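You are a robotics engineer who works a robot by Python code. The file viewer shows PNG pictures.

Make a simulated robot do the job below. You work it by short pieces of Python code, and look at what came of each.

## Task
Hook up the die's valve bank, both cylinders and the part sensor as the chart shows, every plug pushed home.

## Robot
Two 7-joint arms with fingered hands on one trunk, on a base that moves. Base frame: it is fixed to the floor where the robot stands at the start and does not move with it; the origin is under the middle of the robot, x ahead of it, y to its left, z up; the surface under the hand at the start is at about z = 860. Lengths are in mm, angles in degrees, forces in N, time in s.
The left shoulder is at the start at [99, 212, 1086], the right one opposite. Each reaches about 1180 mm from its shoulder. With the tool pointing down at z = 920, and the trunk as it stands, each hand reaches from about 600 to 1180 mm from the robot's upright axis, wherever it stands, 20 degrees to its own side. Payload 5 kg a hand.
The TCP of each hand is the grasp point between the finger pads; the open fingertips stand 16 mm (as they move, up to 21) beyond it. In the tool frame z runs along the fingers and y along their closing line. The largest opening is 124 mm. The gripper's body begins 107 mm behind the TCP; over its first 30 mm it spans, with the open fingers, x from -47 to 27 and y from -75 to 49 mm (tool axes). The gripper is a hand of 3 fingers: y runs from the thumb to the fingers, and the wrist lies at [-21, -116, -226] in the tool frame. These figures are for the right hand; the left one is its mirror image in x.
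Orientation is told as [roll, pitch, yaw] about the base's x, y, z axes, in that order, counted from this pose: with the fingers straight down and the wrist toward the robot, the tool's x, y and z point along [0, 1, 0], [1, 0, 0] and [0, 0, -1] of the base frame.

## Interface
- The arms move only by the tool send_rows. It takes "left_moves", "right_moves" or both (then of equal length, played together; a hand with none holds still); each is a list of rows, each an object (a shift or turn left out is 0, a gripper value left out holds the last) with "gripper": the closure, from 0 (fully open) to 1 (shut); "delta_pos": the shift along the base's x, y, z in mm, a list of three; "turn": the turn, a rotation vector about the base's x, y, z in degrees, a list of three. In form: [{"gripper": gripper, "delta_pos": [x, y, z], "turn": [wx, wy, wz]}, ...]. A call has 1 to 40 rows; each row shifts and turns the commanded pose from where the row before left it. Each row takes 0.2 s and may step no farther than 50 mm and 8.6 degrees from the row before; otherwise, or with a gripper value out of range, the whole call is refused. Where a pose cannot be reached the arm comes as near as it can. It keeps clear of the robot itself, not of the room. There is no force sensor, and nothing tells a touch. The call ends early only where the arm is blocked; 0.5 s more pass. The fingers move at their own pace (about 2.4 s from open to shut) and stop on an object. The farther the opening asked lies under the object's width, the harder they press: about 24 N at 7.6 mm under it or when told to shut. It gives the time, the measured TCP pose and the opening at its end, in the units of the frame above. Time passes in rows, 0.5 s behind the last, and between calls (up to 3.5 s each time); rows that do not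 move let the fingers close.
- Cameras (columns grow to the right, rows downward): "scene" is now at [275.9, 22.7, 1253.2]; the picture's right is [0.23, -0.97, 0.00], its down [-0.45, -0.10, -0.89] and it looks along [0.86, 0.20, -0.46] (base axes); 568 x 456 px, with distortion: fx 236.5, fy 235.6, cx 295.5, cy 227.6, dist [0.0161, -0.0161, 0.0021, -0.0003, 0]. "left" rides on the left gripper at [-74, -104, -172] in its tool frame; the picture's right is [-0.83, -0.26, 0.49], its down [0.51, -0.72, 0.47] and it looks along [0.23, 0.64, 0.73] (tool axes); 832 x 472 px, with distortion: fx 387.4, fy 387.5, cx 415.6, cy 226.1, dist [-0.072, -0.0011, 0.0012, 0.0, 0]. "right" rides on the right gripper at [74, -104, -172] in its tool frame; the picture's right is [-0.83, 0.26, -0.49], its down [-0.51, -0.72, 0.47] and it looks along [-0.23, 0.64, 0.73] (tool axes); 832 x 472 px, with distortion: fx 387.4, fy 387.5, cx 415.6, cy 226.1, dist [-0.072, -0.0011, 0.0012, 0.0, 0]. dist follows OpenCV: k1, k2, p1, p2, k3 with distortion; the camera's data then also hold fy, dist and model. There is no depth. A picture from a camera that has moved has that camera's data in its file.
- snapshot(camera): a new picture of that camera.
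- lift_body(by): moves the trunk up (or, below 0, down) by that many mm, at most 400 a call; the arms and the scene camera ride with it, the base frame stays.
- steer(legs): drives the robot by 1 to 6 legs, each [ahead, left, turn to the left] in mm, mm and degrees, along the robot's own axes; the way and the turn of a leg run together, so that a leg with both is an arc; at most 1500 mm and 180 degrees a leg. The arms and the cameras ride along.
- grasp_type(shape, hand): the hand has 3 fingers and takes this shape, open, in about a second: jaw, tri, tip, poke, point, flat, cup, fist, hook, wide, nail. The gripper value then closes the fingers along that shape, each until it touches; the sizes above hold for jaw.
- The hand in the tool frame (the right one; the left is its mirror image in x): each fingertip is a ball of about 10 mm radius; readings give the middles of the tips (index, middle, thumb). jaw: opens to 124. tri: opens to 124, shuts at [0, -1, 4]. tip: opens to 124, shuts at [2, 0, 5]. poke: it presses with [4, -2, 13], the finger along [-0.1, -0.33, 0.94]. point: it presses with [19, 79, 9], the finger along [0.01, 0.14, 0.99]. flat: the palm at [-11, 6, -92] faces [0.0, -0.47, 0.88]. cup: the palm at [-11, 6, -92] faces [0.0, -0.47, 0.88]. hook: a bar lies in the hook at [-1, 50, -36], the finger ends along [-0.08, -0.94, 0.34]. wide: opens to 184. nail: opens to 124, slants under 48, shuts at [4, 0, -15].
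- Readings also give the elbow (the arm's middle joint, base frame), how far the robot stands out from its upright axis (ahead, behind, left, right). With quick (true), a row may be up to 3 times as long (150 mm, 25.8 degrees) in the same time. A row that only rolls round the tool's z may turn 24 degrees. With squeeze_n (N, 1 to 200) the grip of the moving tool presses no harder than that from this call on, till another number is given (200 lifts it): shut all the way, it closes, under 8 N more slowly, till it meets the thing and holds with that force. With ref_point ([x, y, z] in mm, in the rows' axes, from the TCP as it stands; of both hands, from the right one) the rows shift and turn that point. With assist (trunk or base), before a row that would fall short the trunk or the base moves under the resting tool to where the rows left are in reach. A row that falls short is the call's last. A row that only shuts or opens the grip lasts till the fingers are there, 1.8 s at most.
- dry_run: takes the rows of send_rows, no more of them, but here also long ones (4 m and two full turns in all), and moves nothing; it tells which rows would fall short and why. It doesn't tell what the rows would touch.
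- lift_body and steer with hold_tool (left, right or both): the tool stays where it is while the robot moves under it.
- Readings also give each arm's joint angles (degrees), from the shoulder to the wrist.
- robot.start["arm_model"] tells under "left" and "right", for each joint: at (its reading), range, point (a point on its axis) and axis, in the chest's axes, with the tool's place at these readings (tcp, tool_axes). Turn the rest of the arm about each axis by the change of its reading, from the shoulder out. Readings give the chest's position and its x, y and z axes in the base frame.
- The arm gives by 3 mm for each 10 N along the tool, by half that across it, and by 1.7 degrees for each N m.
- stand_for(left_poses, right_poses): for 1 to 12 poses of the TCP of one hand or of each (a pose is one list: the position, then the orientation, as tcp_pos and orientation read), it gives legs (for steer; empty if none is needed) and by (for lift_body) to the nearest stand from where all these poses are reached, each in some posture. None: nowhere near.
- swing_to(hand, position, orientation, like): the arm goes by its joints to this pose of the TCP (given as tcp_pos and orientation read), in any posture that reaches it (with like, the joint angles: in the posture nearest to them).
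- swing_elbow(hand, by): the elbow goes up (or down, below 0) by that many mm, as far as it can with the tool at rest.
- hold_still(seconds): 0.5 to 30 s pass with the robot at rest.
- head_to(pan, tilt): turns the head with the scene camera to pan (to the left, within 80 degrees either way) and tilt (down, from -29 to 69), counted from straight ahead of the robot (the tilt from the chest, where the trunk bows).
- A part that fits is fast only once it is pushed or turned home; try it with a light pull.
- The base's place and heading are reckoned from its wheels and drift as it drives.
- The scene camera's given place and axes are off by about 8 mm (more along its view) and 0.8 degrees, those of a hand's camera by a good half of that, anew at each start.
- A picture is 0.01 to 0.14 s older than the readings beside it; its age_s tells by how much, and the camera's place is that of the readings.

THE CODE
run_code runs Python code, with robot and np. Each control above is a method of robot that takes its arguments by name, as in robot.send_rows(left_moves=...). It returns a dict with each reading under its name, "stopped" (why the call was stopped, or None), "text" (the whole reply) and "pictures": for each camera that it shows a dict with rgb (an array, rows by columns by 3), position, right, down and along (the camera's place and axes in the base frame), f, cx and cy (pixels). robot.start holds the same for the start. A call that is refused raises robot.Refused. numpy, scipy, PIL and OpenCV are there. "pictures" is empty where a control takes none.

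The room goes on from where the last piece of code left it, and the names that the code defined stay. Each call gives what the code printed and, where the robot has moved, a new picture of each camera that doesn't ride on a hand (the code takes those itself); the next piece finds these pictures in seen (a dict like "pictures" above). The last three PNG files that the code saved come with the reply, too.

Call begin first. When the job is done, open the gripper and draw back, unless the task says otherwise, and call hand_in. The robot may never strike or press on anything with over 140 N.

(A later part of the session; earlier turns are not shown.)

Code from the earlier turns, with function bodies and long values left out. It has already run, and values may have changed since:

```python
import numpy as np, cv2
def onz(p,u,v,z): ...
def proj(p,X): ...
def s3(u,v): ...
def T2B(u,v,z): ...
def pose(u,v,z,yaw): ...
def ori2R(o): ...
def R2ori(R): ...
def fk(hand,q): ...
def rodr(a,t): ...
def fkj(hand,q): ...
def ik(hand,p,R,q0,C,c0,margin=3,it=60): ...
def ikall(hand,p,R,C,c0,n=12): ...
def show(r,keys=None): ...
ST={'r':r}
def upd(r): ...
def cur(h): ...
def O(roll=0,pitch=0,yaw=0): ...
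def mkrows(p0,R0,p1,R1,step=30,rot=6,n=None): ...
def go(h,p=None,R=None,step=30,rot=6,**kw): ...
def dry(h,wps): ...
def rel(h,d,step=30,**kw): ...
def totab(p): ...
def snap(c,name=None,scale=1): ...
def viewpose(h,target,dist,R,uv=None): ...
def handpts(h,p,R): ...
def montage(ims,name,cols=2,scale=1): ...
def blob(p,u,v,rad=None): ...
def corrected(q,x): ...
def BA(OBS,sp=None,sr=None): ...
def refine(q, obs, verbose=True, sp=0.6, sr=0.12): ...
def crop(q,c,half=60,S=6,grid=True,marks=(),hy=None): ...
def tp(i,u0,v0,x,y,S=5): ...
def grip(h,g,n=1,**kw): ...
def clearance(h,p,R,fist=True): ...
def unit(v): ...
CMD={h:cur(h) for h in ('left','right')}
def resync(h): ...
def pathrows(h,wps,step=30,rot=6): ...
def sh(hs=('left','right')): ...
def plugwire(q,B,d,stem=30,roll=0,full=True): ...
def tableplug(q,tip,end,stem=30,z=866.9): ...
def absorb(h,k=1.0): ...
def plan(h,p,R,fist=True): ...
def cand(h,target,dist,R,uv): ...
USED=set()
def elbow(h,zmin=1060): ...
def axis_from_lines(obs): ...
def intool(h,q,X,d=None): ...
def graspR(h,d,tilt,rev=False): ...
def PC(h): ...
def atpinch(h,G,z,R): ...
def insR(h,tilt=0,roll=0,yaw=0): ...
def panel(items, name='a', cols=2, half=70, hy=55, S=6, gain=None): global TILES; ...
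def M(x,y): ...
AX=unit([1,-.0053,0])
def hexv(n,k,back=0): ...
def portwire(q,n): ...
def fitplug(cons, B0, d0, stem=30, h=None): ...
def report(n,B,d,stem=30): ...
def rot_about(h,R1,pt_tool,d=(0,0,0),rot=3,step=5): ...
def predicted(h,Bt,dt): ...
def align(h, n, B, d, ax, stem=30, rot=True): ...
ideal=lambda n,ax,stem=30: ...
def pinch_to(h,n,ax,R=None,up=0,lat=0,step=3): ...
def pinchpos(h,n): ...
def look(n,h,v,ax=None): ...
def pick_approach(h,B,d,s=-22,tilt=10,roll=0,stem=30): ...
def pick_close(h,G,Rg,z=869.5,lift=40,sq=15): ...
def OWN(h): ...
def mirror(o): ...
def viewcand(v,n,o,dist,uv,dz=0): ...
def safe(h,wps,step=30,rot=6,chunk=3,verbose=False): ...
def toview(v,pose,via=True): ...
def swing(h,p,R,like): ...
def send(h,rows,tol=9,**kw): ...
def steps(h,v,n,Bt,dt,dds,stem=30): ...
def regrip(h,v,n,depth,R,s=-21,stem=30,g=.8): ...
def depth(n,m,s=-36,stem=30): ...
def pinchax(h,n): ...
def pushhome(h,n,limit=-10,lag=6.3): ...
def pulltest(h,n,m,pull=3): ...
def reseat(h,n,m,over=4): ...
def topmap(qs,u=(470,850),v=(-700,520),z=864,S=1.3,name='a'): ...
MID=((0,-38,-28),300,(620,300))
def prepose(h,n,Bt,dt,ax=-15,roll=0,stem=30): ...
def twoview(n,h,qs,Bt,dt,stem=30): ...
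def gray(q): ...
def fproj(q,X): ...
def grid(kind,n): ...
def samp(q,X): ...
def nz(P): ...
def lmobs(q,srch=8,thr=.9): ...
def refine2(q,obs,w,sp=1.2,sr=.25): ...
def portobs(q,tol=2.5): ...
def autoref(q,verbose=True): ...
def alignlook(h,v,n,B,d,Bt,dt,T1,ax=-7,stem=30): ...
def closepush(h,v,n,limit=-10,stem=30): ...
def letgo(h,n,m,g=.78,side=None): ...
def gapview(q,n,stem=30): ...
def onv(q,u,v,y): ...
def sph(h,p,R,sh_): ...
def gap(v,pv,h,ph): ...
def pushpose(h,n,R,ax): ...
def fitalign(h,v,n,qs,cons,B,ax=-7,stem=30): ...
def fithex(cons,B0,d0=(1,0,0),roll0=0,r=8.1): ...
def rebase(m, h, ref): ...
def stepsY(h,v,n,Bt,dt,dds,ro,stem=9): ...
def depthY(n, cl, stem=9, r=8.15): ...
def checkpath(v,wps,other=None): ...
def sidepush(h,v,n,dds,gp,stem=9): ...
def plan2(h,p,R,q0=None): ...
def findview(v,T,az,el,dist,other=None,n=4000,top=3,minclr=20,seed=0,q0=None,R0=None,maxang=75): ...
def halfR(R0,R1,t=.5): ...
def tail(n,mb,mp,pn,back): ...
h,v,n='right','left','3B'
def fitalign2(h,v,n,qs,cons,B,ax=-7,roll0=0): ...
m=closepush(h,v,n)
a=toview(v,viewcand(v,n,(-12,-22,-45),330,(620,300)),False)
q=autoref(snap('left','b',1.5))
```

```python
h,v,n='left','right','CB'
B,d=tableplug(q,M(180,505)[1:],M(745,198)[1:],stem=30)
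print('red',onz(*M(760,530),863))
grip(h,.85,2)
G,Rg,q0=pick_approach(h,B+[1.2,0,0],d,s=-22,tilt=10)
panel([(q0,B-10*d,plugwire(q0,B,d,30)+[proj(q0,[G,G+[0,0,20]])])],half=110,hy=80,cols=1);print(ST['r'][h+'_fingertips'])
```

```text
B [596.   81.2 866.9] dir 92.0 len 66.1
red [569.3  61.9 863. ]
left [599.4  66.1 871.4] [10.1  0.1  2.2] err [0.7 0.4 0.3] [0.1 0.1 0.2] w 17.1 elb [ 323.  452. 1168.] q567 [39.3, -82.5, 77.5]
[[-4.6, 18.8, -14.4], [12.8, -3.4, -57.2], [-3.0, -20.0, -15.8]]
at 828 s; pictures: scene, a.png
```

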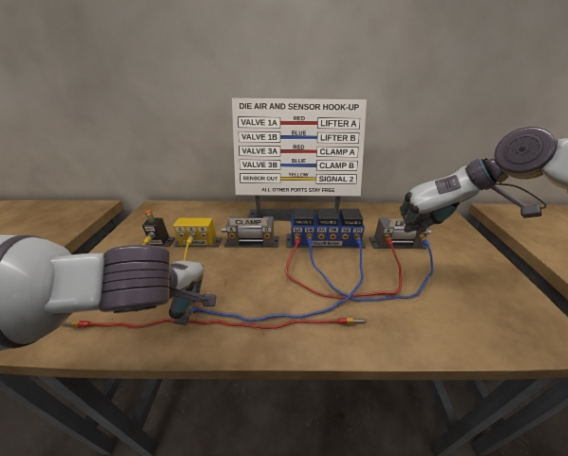

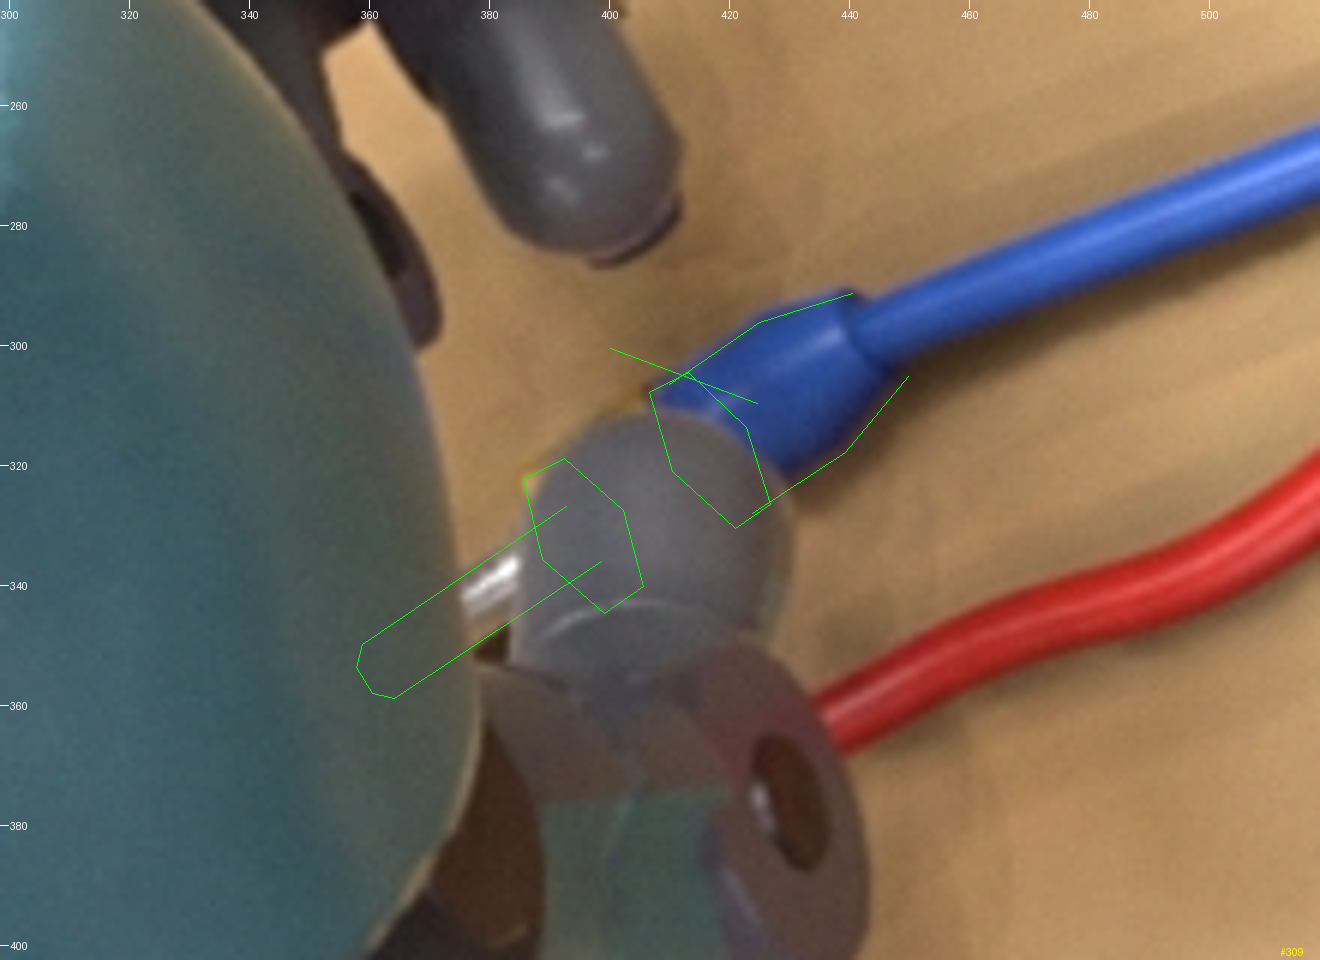

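```python
q1,q2=pick_close(h,G-[1.7,0,0],Rg,lift=45)
Bt,dt=np.array([17.8,-2,-9.5]),unit([.994,.01,-.106])
Bl,dl=predicted(h,Bt,dt)
panel([(q1,OWN(h),plugwire(q1,B,d,30)),(q2,OWN(h),plugwire(q2,Bl,dl,30))],half=70,hy=55)
p,R=prepose(h,n,Bt,dt,ax=-18,stem=30);print(p,R2ori(R))
wps=[((605,45,950),graspR(h,[.1,1,0],0)),((630,-5,965),graspR(h,[.6,1,0],-3)),((660,-70,965),graspR(h,[1,.5,0],-5)),((700,-95,950),R),(p-[18,0,-18],R),(p,R)]
dry(h,wps+[pushpose(h,n,insR(h,28),-18)])
for o,dist,uv in (MID,((10,-44,-14),300,(630,300))):
    pv=viewcand(v,n,o,dist,uv);print(gap(v,pv,h,(p,R)))
```

```text
left [597.7  65.6 857.4] [10.1  0.2  2.1] err [ 0.7 -0.1  2.8] [0.1 0.2 0.1] w 17.8 elb [ 323.  450. 1162.] q567 [37.6, -81.9, 78.0]
widths 10.6 10.3 6.7 [[-5.7, 13.0, -13.8], [12.8, -3.6, -69.8], [-3.8, -16.0, -15.8]]
left [596.9  65.1 899.3] [10.1  0.   2.2] err [-0.1 -0.6 -0.3] [0.1 0.  0.2] w 6.7 elb [ 325.  452. 1180.] q567 [43.0, -84.2, 76.3]
[764.3 -98.6 901.5] [ -6.1   0.  -89.7]
every row is in reach
left fingertips at the last pose, as now bent (base frame): [[809.0, 131.0, 907.0], [795.0, 144.0, 965.0], [802.0, 159.0, 910.0]]
[ -0. -38.  28.] tcp [ 803.4 -216.1 1002.9] az/el [34.6 33.2] clr [133.1  51.3 151.9] ik 0 [ 390. -724. 1062.]
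41
[-10. -44.  14.] tcp [ 751.8 -200.9 1010.6] az/el [10.6 28. ] clr [136.   93.6 206.1] ik 0 [ 420. -667. 1013.]
27
at 834 s; pictures: scene, a.png
```

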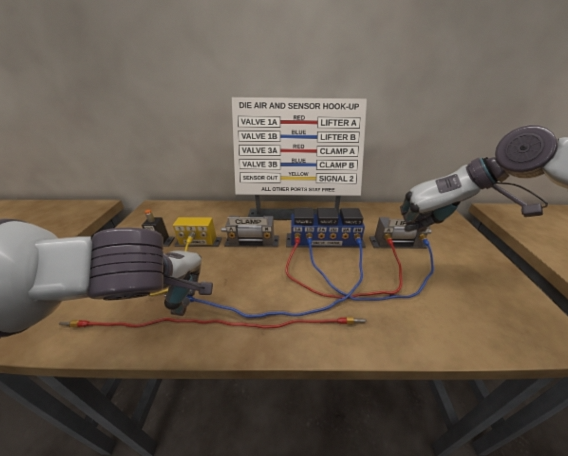

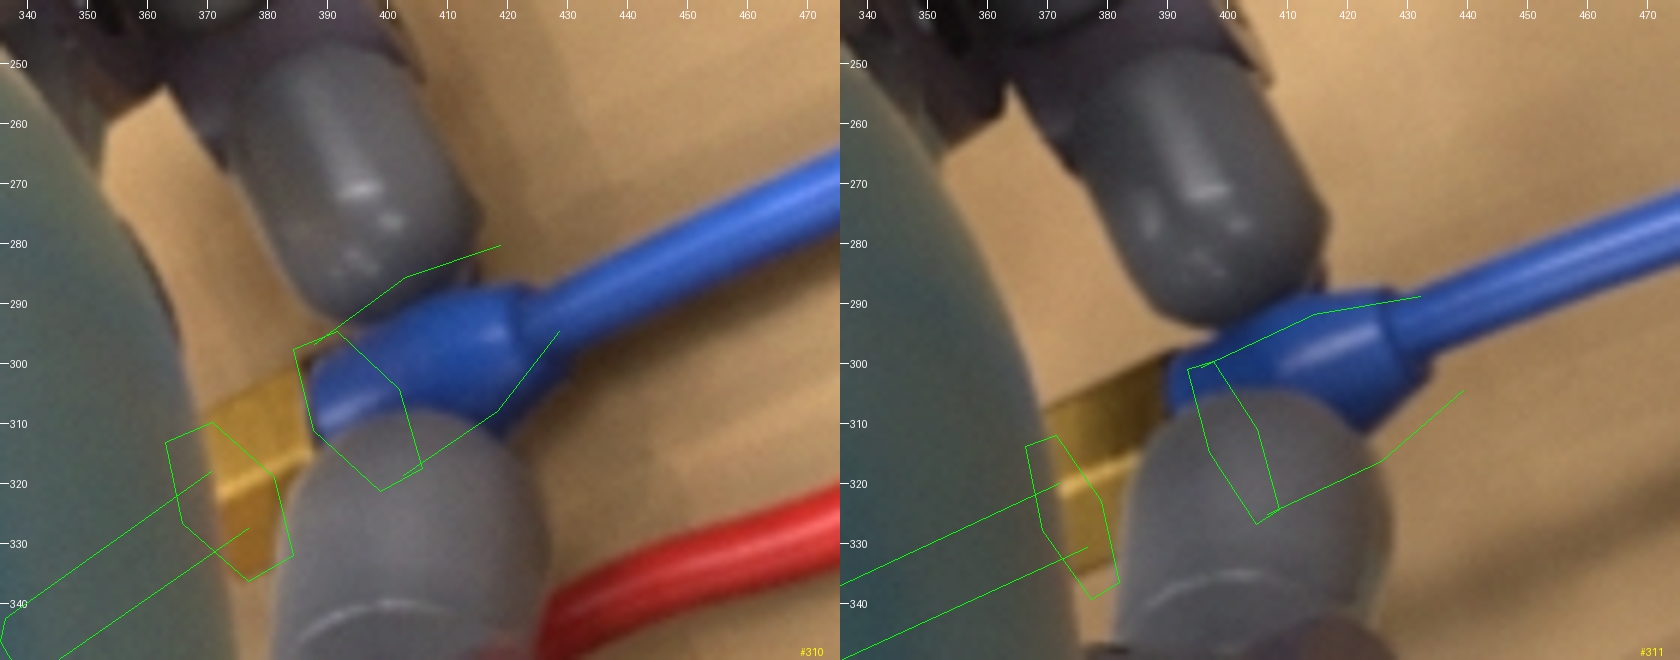

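```python
wps=[((610,45,950),graspR(h,[.1,1,0],0)),((648,-5,965),graspR(h,[.6,1,0],-3)),((680,-68,962),graspR(h,[1,.5,0],-5)),((710,-95,948),R),(p-[16,0,-16],R),(p,R)]
send(h,pathrows(h,wps,step=12,rot=4));sh(h)
topmap([snap('scene')],name='c')
pm=viewcand(v,n,*MID);pr=viewcand(v,n,(10,-44,-14),300,(630,300))
w2=[((770,-380,1040),O(-15,-20,60)),pm];checkpath(v,w2,(h,CMD[h]));dry(v,w2)
safe(v,w2,verbose=True);upd(robot.hold_still(seconds=.5));a1=autoref(snap(v));a2=toview(v,pr,False);sh()
B,d=twoview(n,h,(a1,a2),Bt,dt)
```

```text
left [763.1 -99.3 901.3] [ -5.6   0.3 -89.7] err [-1.2 -0.7 -0.2] [ 0.3 -0.5  0. ] w 6.7 elb [ 472.  308. 1142.] q567 [114.9, -66.3, -49.0]
[ -0. -38.  28.] tcp [ 803.4 -216.1 1002.9] az/el [34.6 33.2] clr [133.1  51.3 151.9] ik 0 [ 389. -724. 1063.]
[-10. -44.  14.] tcp [ 751.8 -200.9 1010.6] az/el [10.6 28. ] clr [136.   93.6 206.1] ik 0 [ 420. -667. 1014.]
path clr 51 gap 41
every row is in reach
right fingertips at the last pose, as now bent (base frame): [[795.0, 1.0, 1054.0], [809.0, -16.0, 1053.0], [816.0, 49.0, 1034.0]]
elbow z [1217, 1226, 1213, 1115, 1088]
pic 313 lm 73 ['2A', 'S1', 'S3'] corr [-1.14, 1.48, 0.32, 0.06, -0.01, -0.0]
elbow z [1051, 1035]
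pic 314 lm 98 ['2A', '2B', 'CA', 'S3'] corr [0.25, -0.41, -0.04, -0.01, 0.02, -0.15]
left [763.8 -98.8 900.7] [ -5.6   0.3 -89.7] err [-0.6 -0.2 -0.8] [ 0.3 -0.5  0. ] w 6.7 elb [ 473.  309. 1144.] q567 [114.7, -66.3, -49.2]
right [ 753.1 -200.3 1012. ] [-10.  -43.8  14.2] err [1.4 0.5 1.4] [-0.   0.2  0.2] w 0.1 elb [ 426. -669. 1036.] q567 [-6.8, -78.3, 71.5]
tip-port: ax -18.6 lat -0.20 up -0.40 | yaw 0.0 pitch 0.5
at 850 s; pictures: scene, c.png, a.png
```

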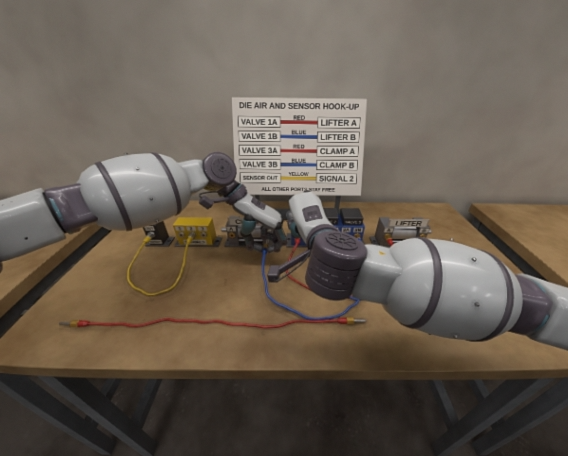

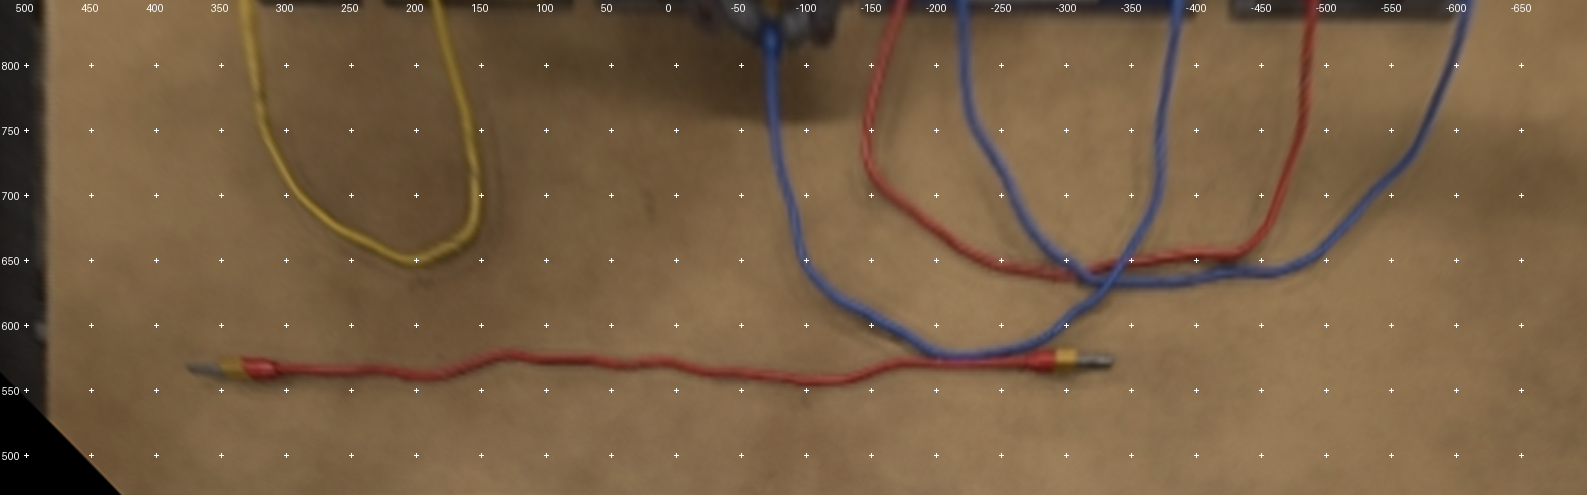

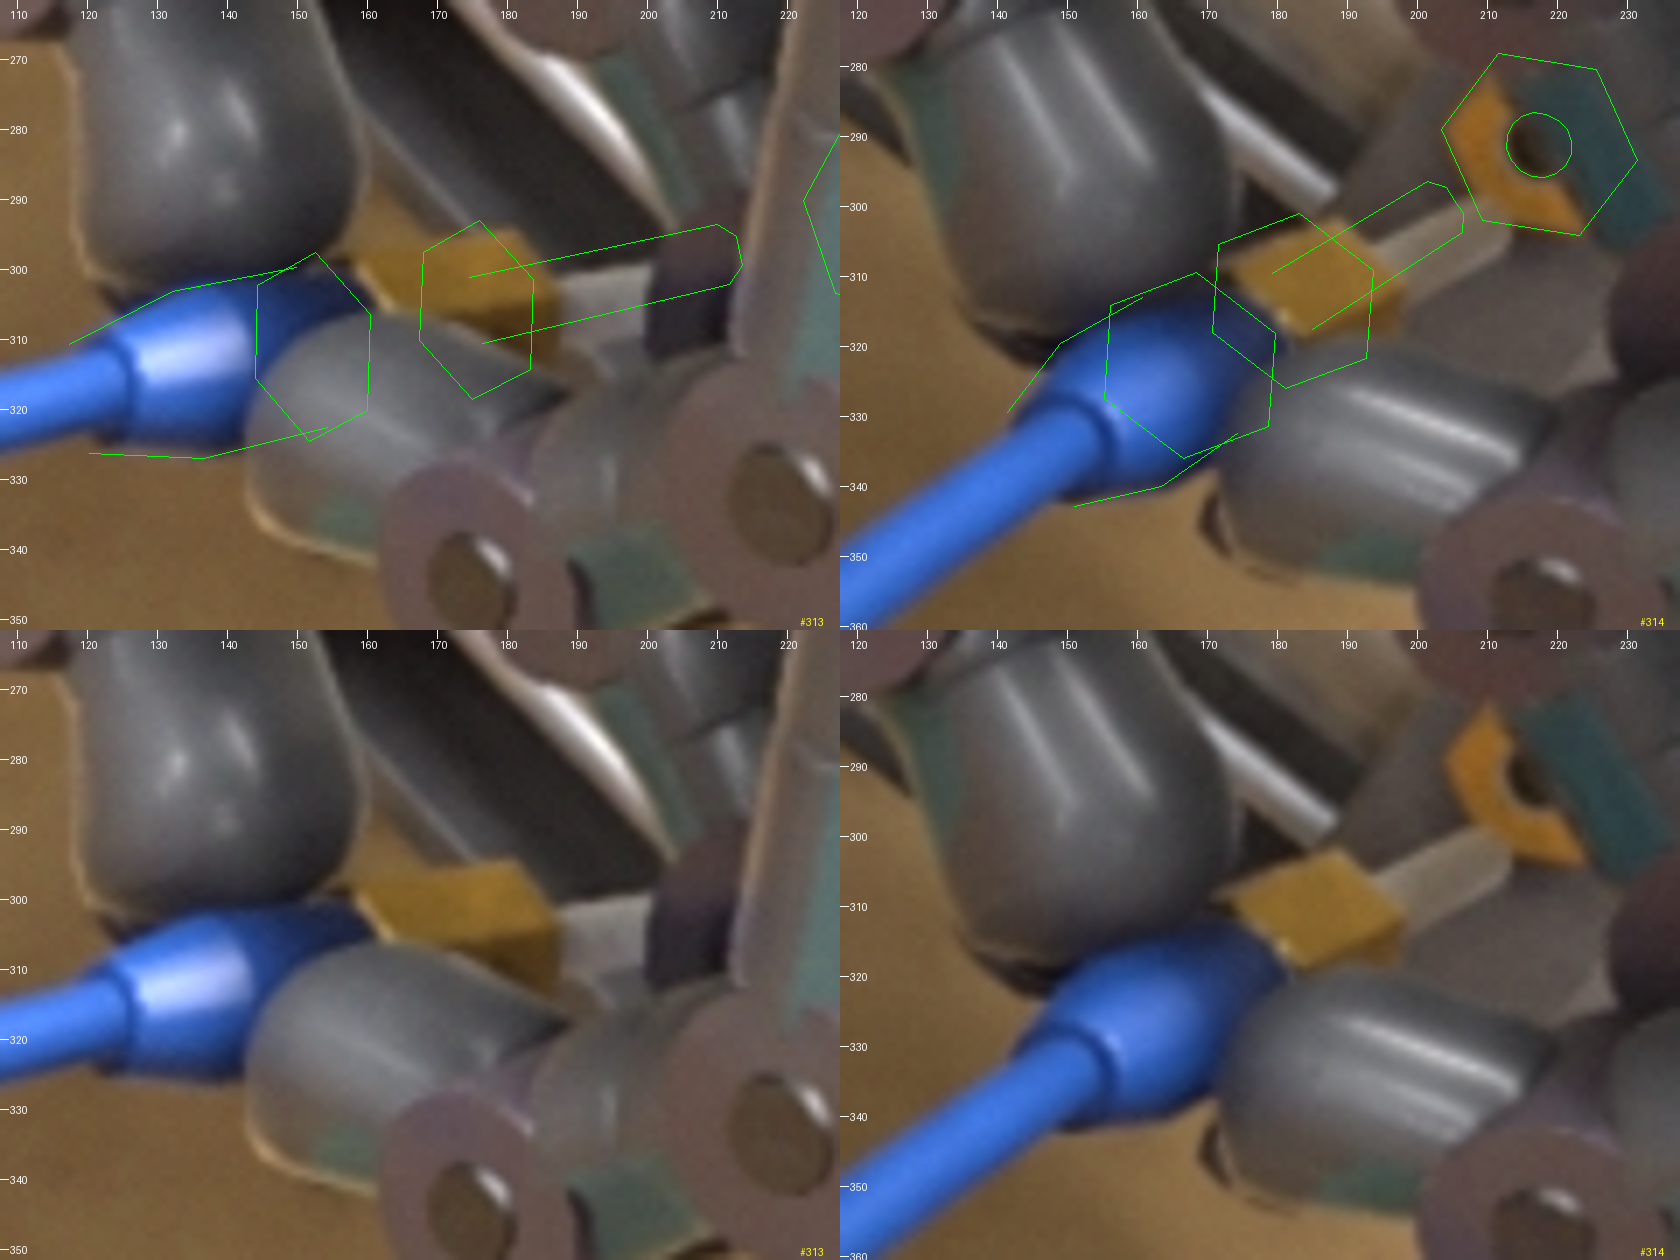

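```python
cons=[(27,M(1482,857)),(('v',0,60),M(1340,850)),(('v',0,120),M(1402,915)),(('v',-16,60),M(1228,897)),(('v',-16,120),M(1298,968)),(-36,M(1075,1068)),
      ('ax',M(610,938)),(('v',0,60),M(515,860)),(('v',0,120),M(558,928)),(('v',-16,60),M(355,885)),(-36,M(108,1020))]
cons=[(c[0],rebase(c[1],h,a2)) for c in cons]
Bt,dt,ro=fitalign2(h,v,n,(a1,a2),cons,B)
```

```text
res [-0.1, 0.3, 0.0, 0.2, 0.0, -0.2, -0.3, 0.0, -0.1, -0.2, 0.0, 0.6, 0.3, -0.2, -0.2, 0.2, -0.5, 0.1, 0.1, 0.1, 0.0] roll 2.4 r 8.12
tip-port: ax -16.8 lat -4.09 up -0.86 | yaw -3.2 pitch -0.5
[19.6  0.2 -9.8] [99.4  6.7 -8.8]
left [774.7 -97.2 903. ] [ -5.2   0.4 -86.6] err [0.5 0.3 1.1] [ 0.4 -0.3 -0.1] w 6.7 elb [ 474.  308. 1145.] q567 [113.6, -64.8, -46.8]
pic 315 lm 98 ['2A', '2B', 'CA', 'S3'] corr [0.14, -0.29, 0.15, -0.02, 0.01, -0.15]
tip-port: ax -5.9 lat 0.34 up 1.79 | yaw -0.1 pitch -0.1
at 851 s; pictures: scene, a.png
```

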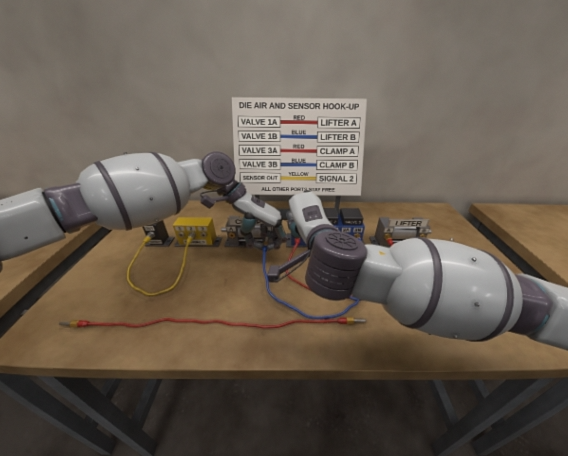

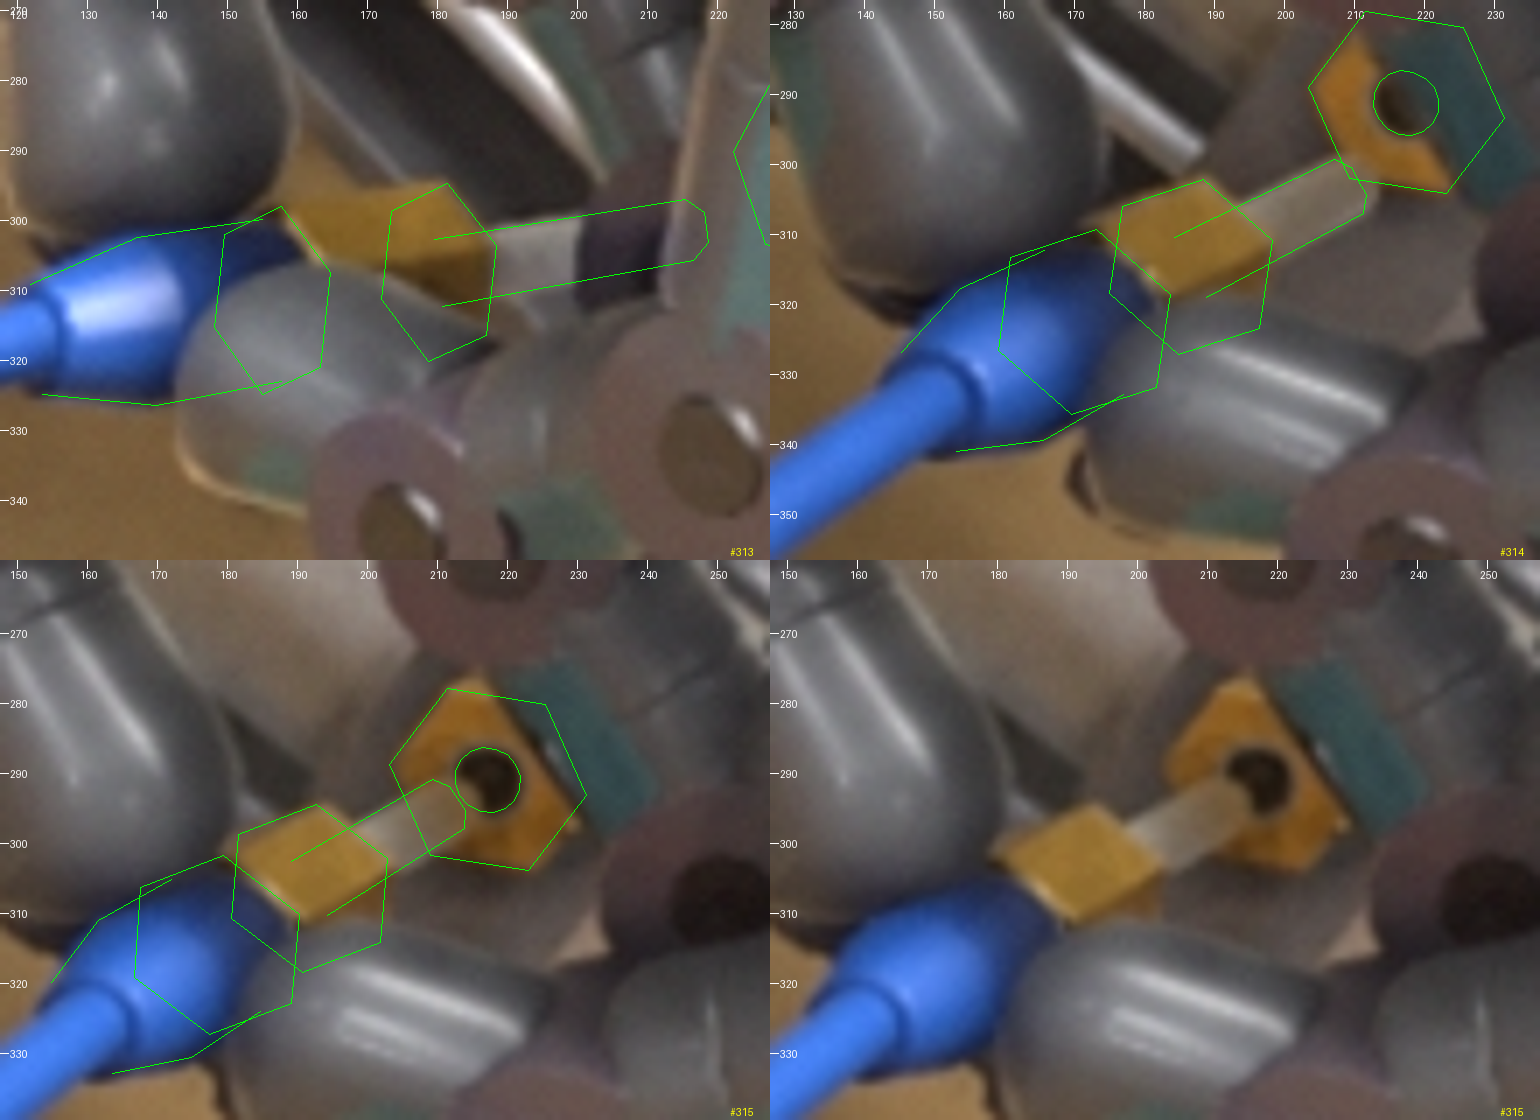

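```python
USED.add(n);steps(h,v,n,Bt,dt,(10,6,5));print(ST['r'][h+'_fingertips'])
```

```text
tip-port: ax 3.4 lat -0.89 up 1.09 | yaw -0.1 pitch -0.1
  err [-0.2 -0.9  0.4] w 6.7
tip-port: ax 10.1 lat -0.60 up -0.01 | yaw -0.1 pitch -0.1
  err [ 0.5 -0.6 -0.7] w 6.7
tip-port: ax 13.2 lat -0.05 up 1.59 | yaw -0.2 pitch -0.1
  err [-1.4 -0.   0.9] w 6.4
[[-6.1, 12.0, -14.3], [13.0, -2.5, -70.9], [-2.0, -16.0, -15.4]]
at 854 s; pictures: scene, a.png
```

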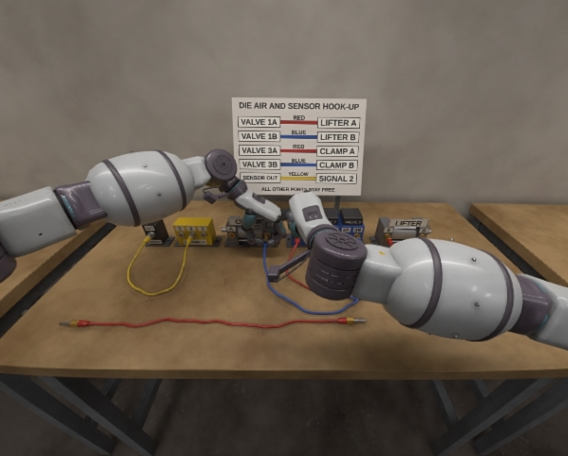

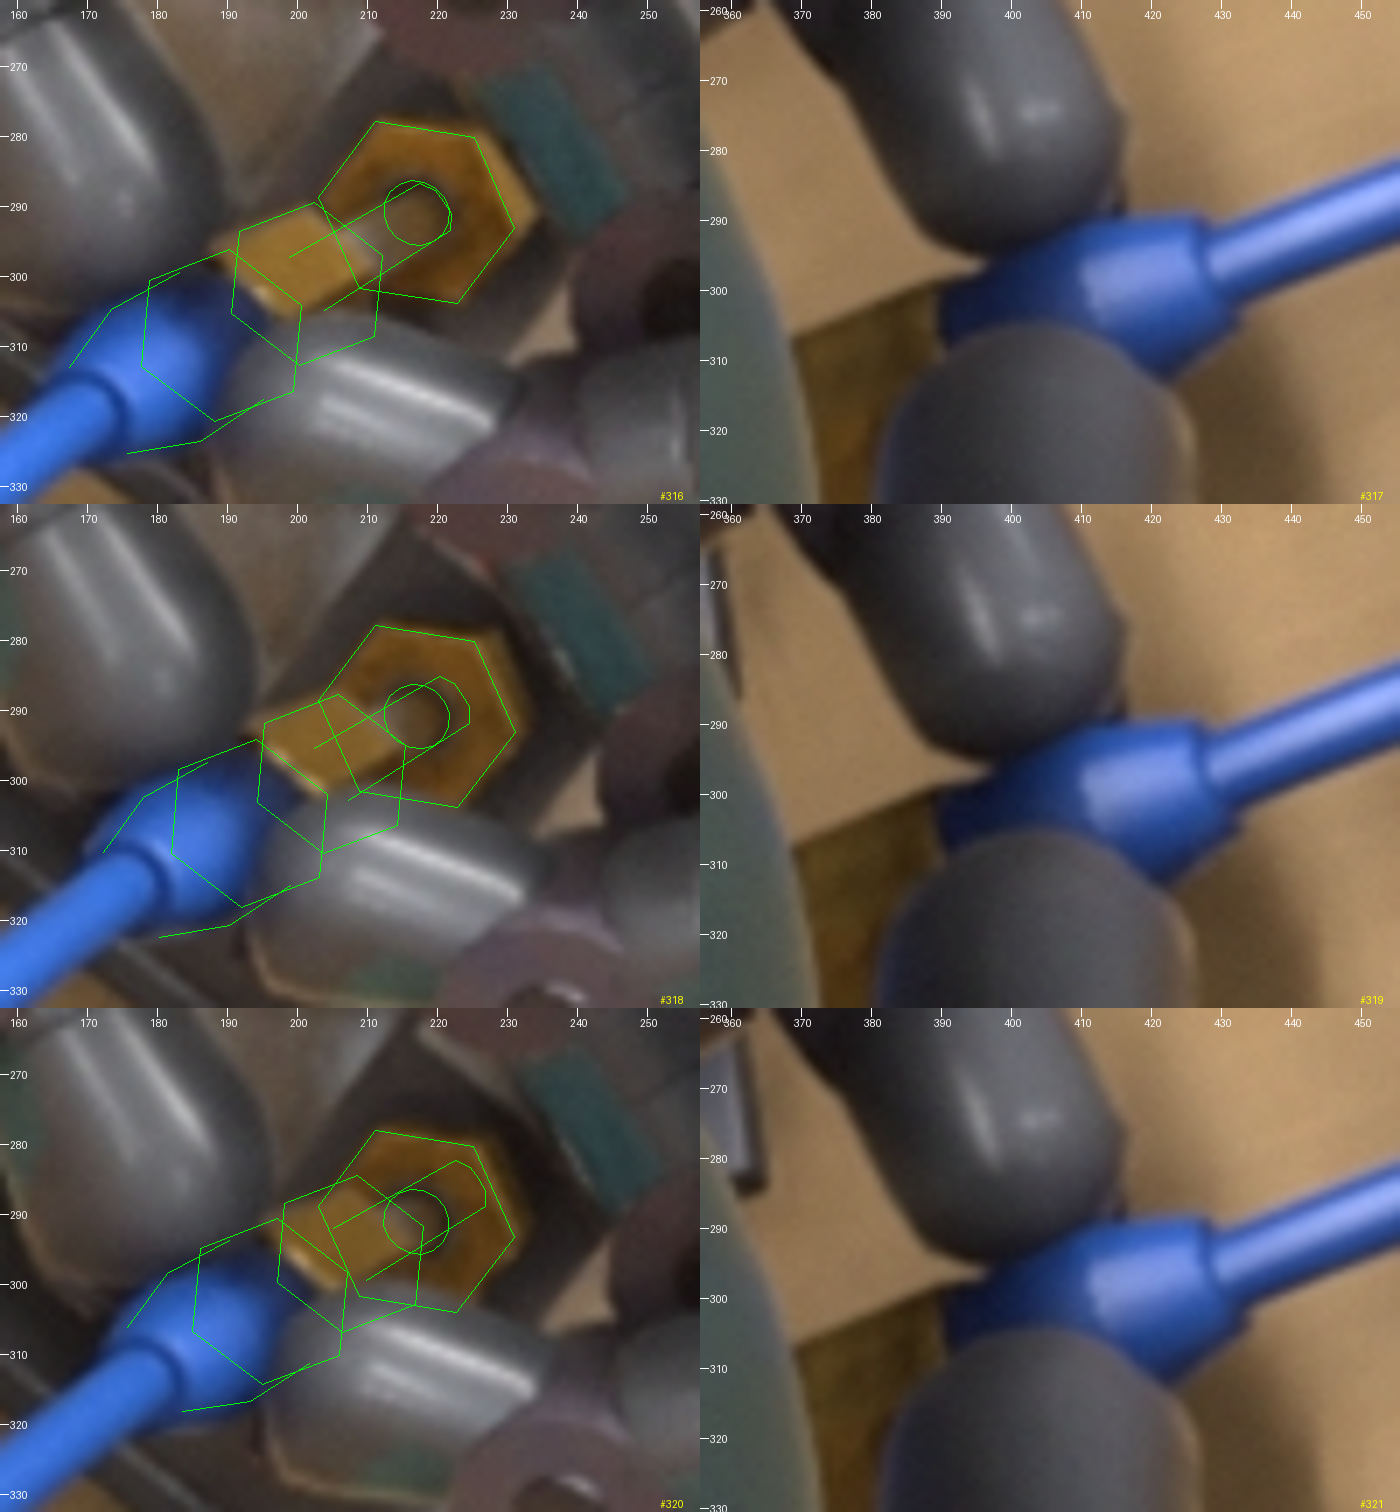

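```python
rel(h,AX*4,step=1.5);B,d=predicted(h,Bt,dt);report(n,B,d);print(ST['r'][h+'_fingertips'])
print('gap',gap(v,CMD[v],h,pushpose(h,n,insR(h,28),-36)))
L=regrip(h,v,n,15,insR(h,28),g=.8);panel(L)
```

```text
tip-port: ax 17.1 lat -0.61 up 1.19 | yaw -0.1 pitch -0.1
[[-6.1, 12.0, -14.3], [13.0, -2.5, -70.9], [-2.0, -16.0, -15.4]]
gap 40
pinch [-34.9  -0.1  -0.5] cmd [-36.  -0.   0.] w 24.8
at 861 s; pictures: scene, a.png
```

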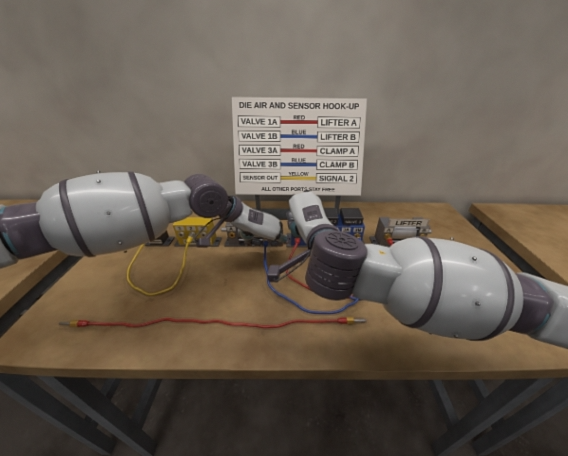

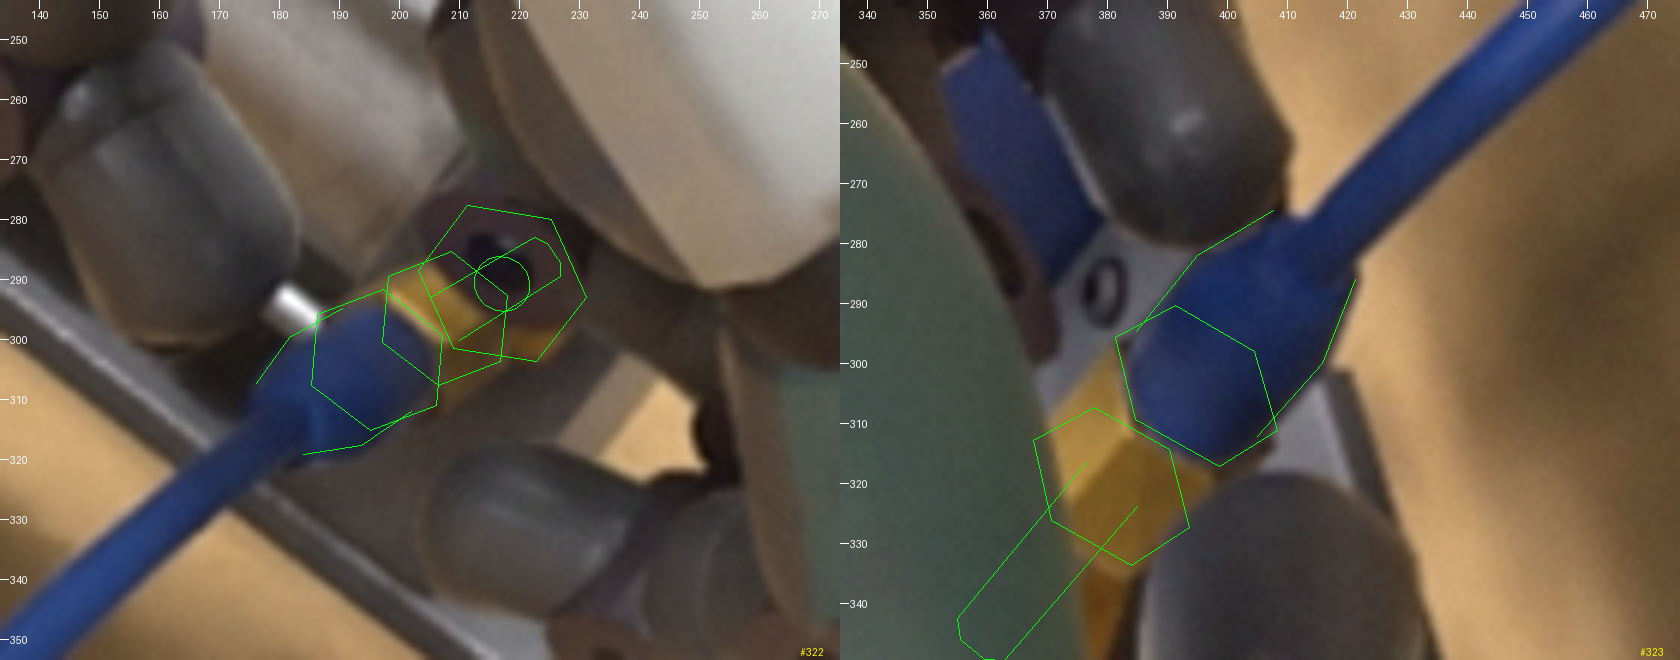

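```python
m=closepush(h,v,n)
```

```text
pinch [-34.9   0.1  -0.6] cmd [-36.  -0.   0.] w 9.1
[[-5.7, 12.3, -14.8], [11.5, -3.8, -70.8], [-3.9, -17.9, -17.2]]
cmd,meas [(-36.0, -34.9), (-32.0, -33.1), (-28.0, -32.1), (-26.0, -29.6), (-24.0, -27.0), (-22.0, -25.3), (-20.0, -22.6), (-18.0, -20.8), (-16.0, -19.1), (-14.0, -18.7), (-12.0, -18.7)]
pull: meas -19.3 cmd -20.3
at 873 s; pictures: scene, a.png
```

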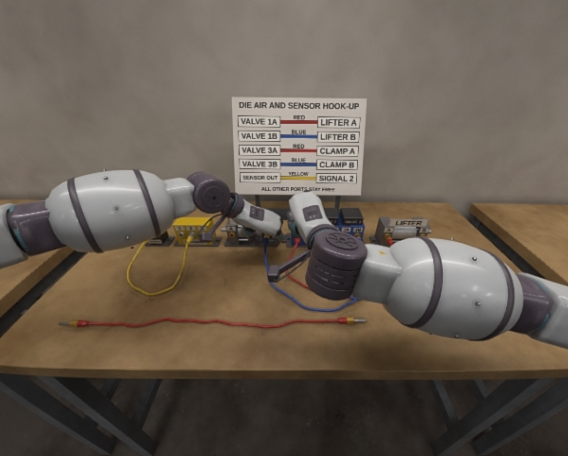

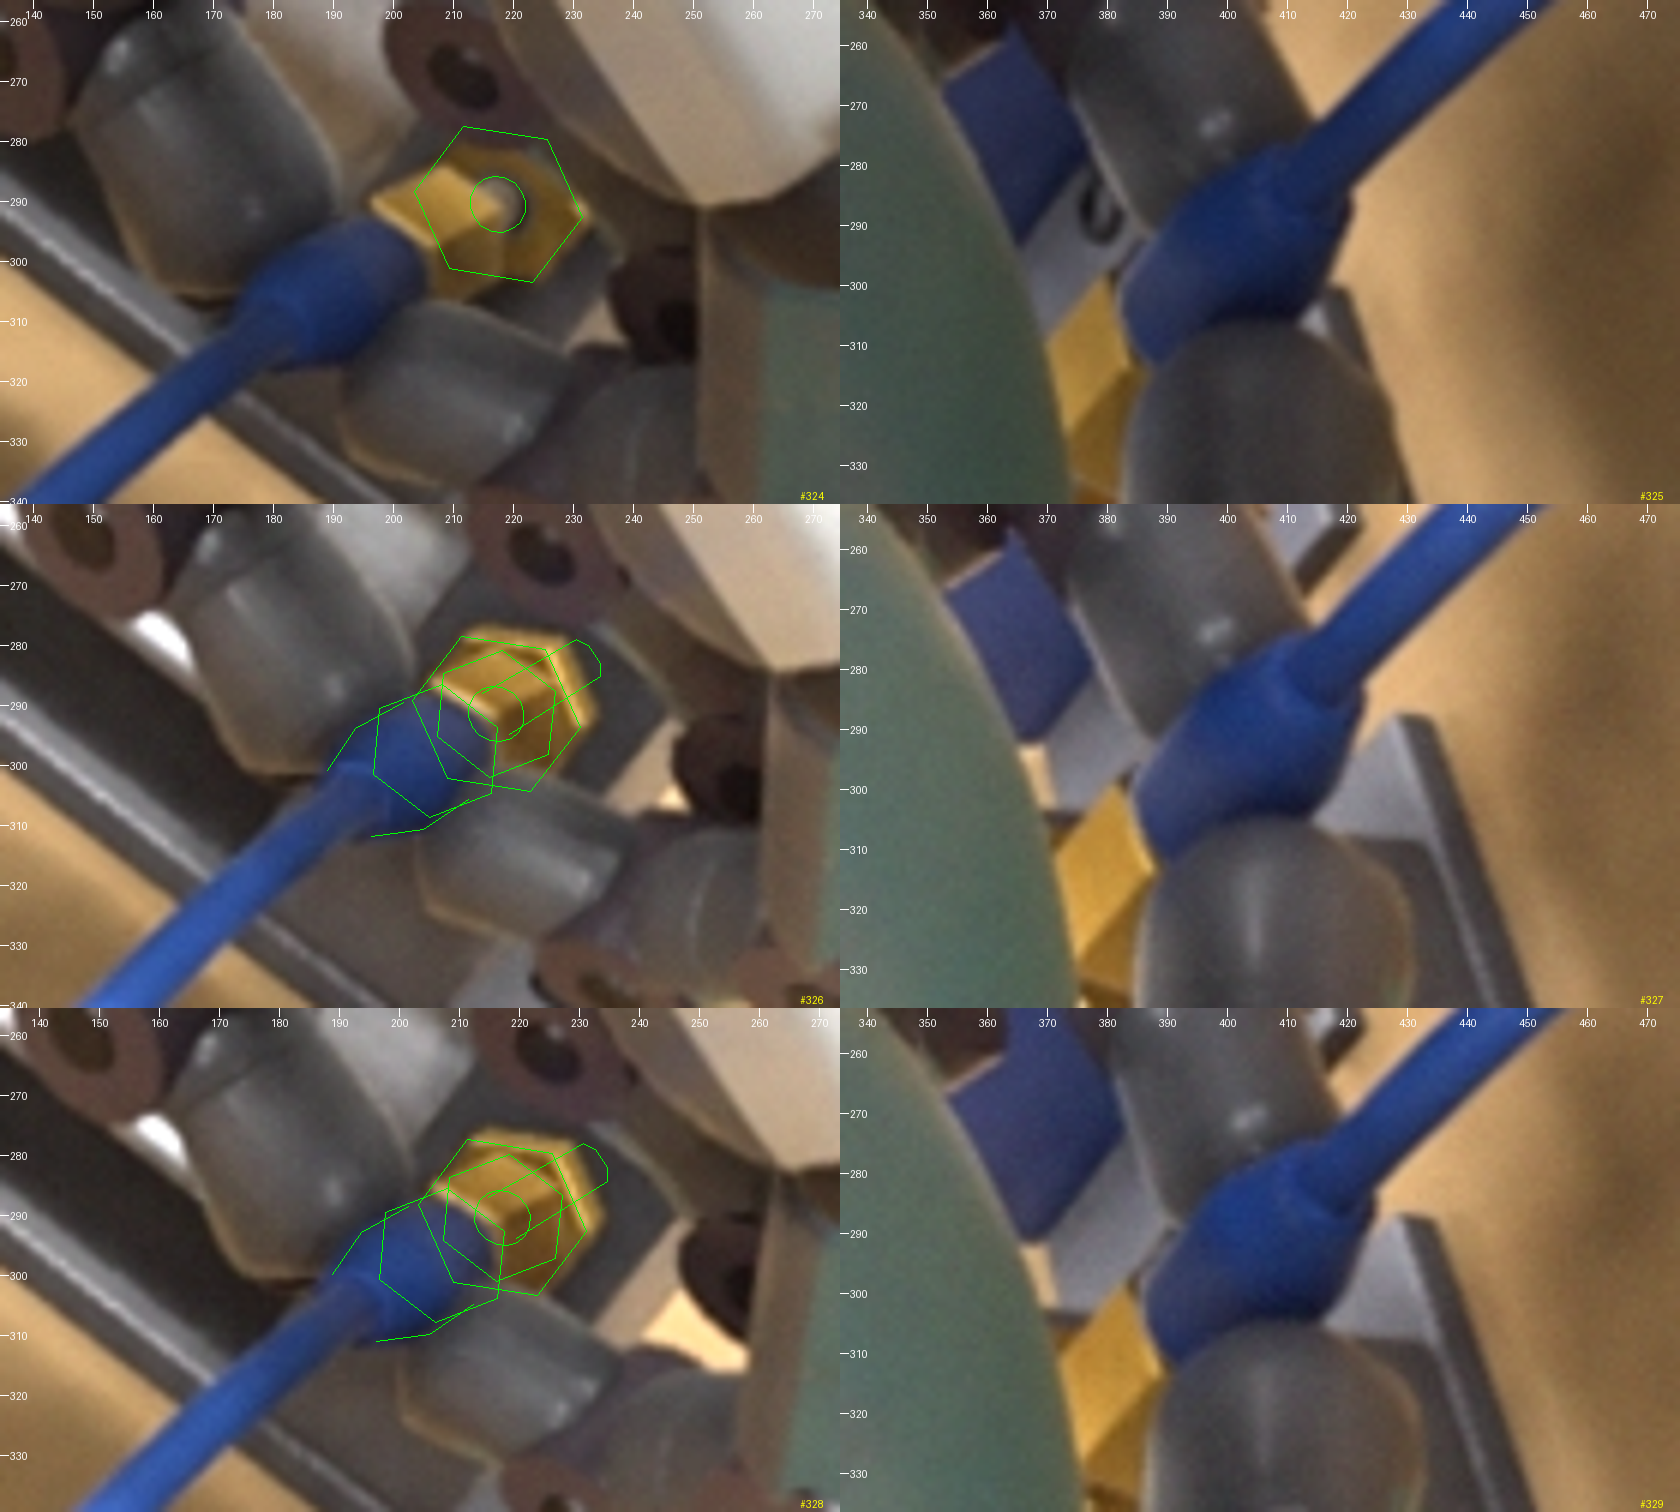

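```python
letgo(h,n,m,g=.78);rel(h,[-30,80,40],step=20)
a=toview(v,viewcand(v,n,(-12,-22,-45),330,(620,300)),False)
GL=gapview(a,n)
safe('right',[((770,-300,1050),O(5,-15,25)),((680,-360,1010),O(0,0,0)),((605,-365,960),O(0,0,0))],verbose=True)
upd(robot.grasp_type(shape='nail',hand='right'));grip('right',.8,2,squeeze_n=200)
upd(robot.grasp_type(shape='fist',hand='left'));sh()
q=autoref(snap('right','b',1.5));topmap([snap('scene'),q],name='c')
panel(GL+[(q,(568,-300,867))],half=62,hy=42,S=6)
```

```text
seat: meas -16.5 cmd -12.1
[ 12. -22.  45.] tcp [ 872.2 -220.3 1015.2] az/el [69.6 45.9] clr [155.6  45.6  75.7] ik 0 [ 449. -688. 1186.]
elbow z [1084, 1146, 1153]
pic 330 lm 46 [] corr [0.19, -0.1, -0.32, 0.09, 0.08, 0.02]
elbow z [1206, 1216, 1225, 1222, 1206]
left [ 757.1   24.  1018.8] [ 28.2   0.1 -90.1] err [-0.1  1.7 -0.1] [ 0.1 -0.2 -0.1] w 0.0 elb [ 345.  439. 1194.] q567 [99.6, -50.1, -55.6]
right [ 607.  -365.7  961. ] [ 0.1  0.1 -0. ] err [ 2.  -0.7  1. ] [ 0.1  0.1 -0. ] w 26.0 elb [ 320. -797. 1210.] q567 [52.6, -77.3, 77.1]
pic 331 lm 75 ['2A', '2B', '3A'] corr [-0.56, -0.17, -0.29, -0.1, 0.15, -0.0]
at 895 s; pictures: scene, b.png, c.png, a.png
```

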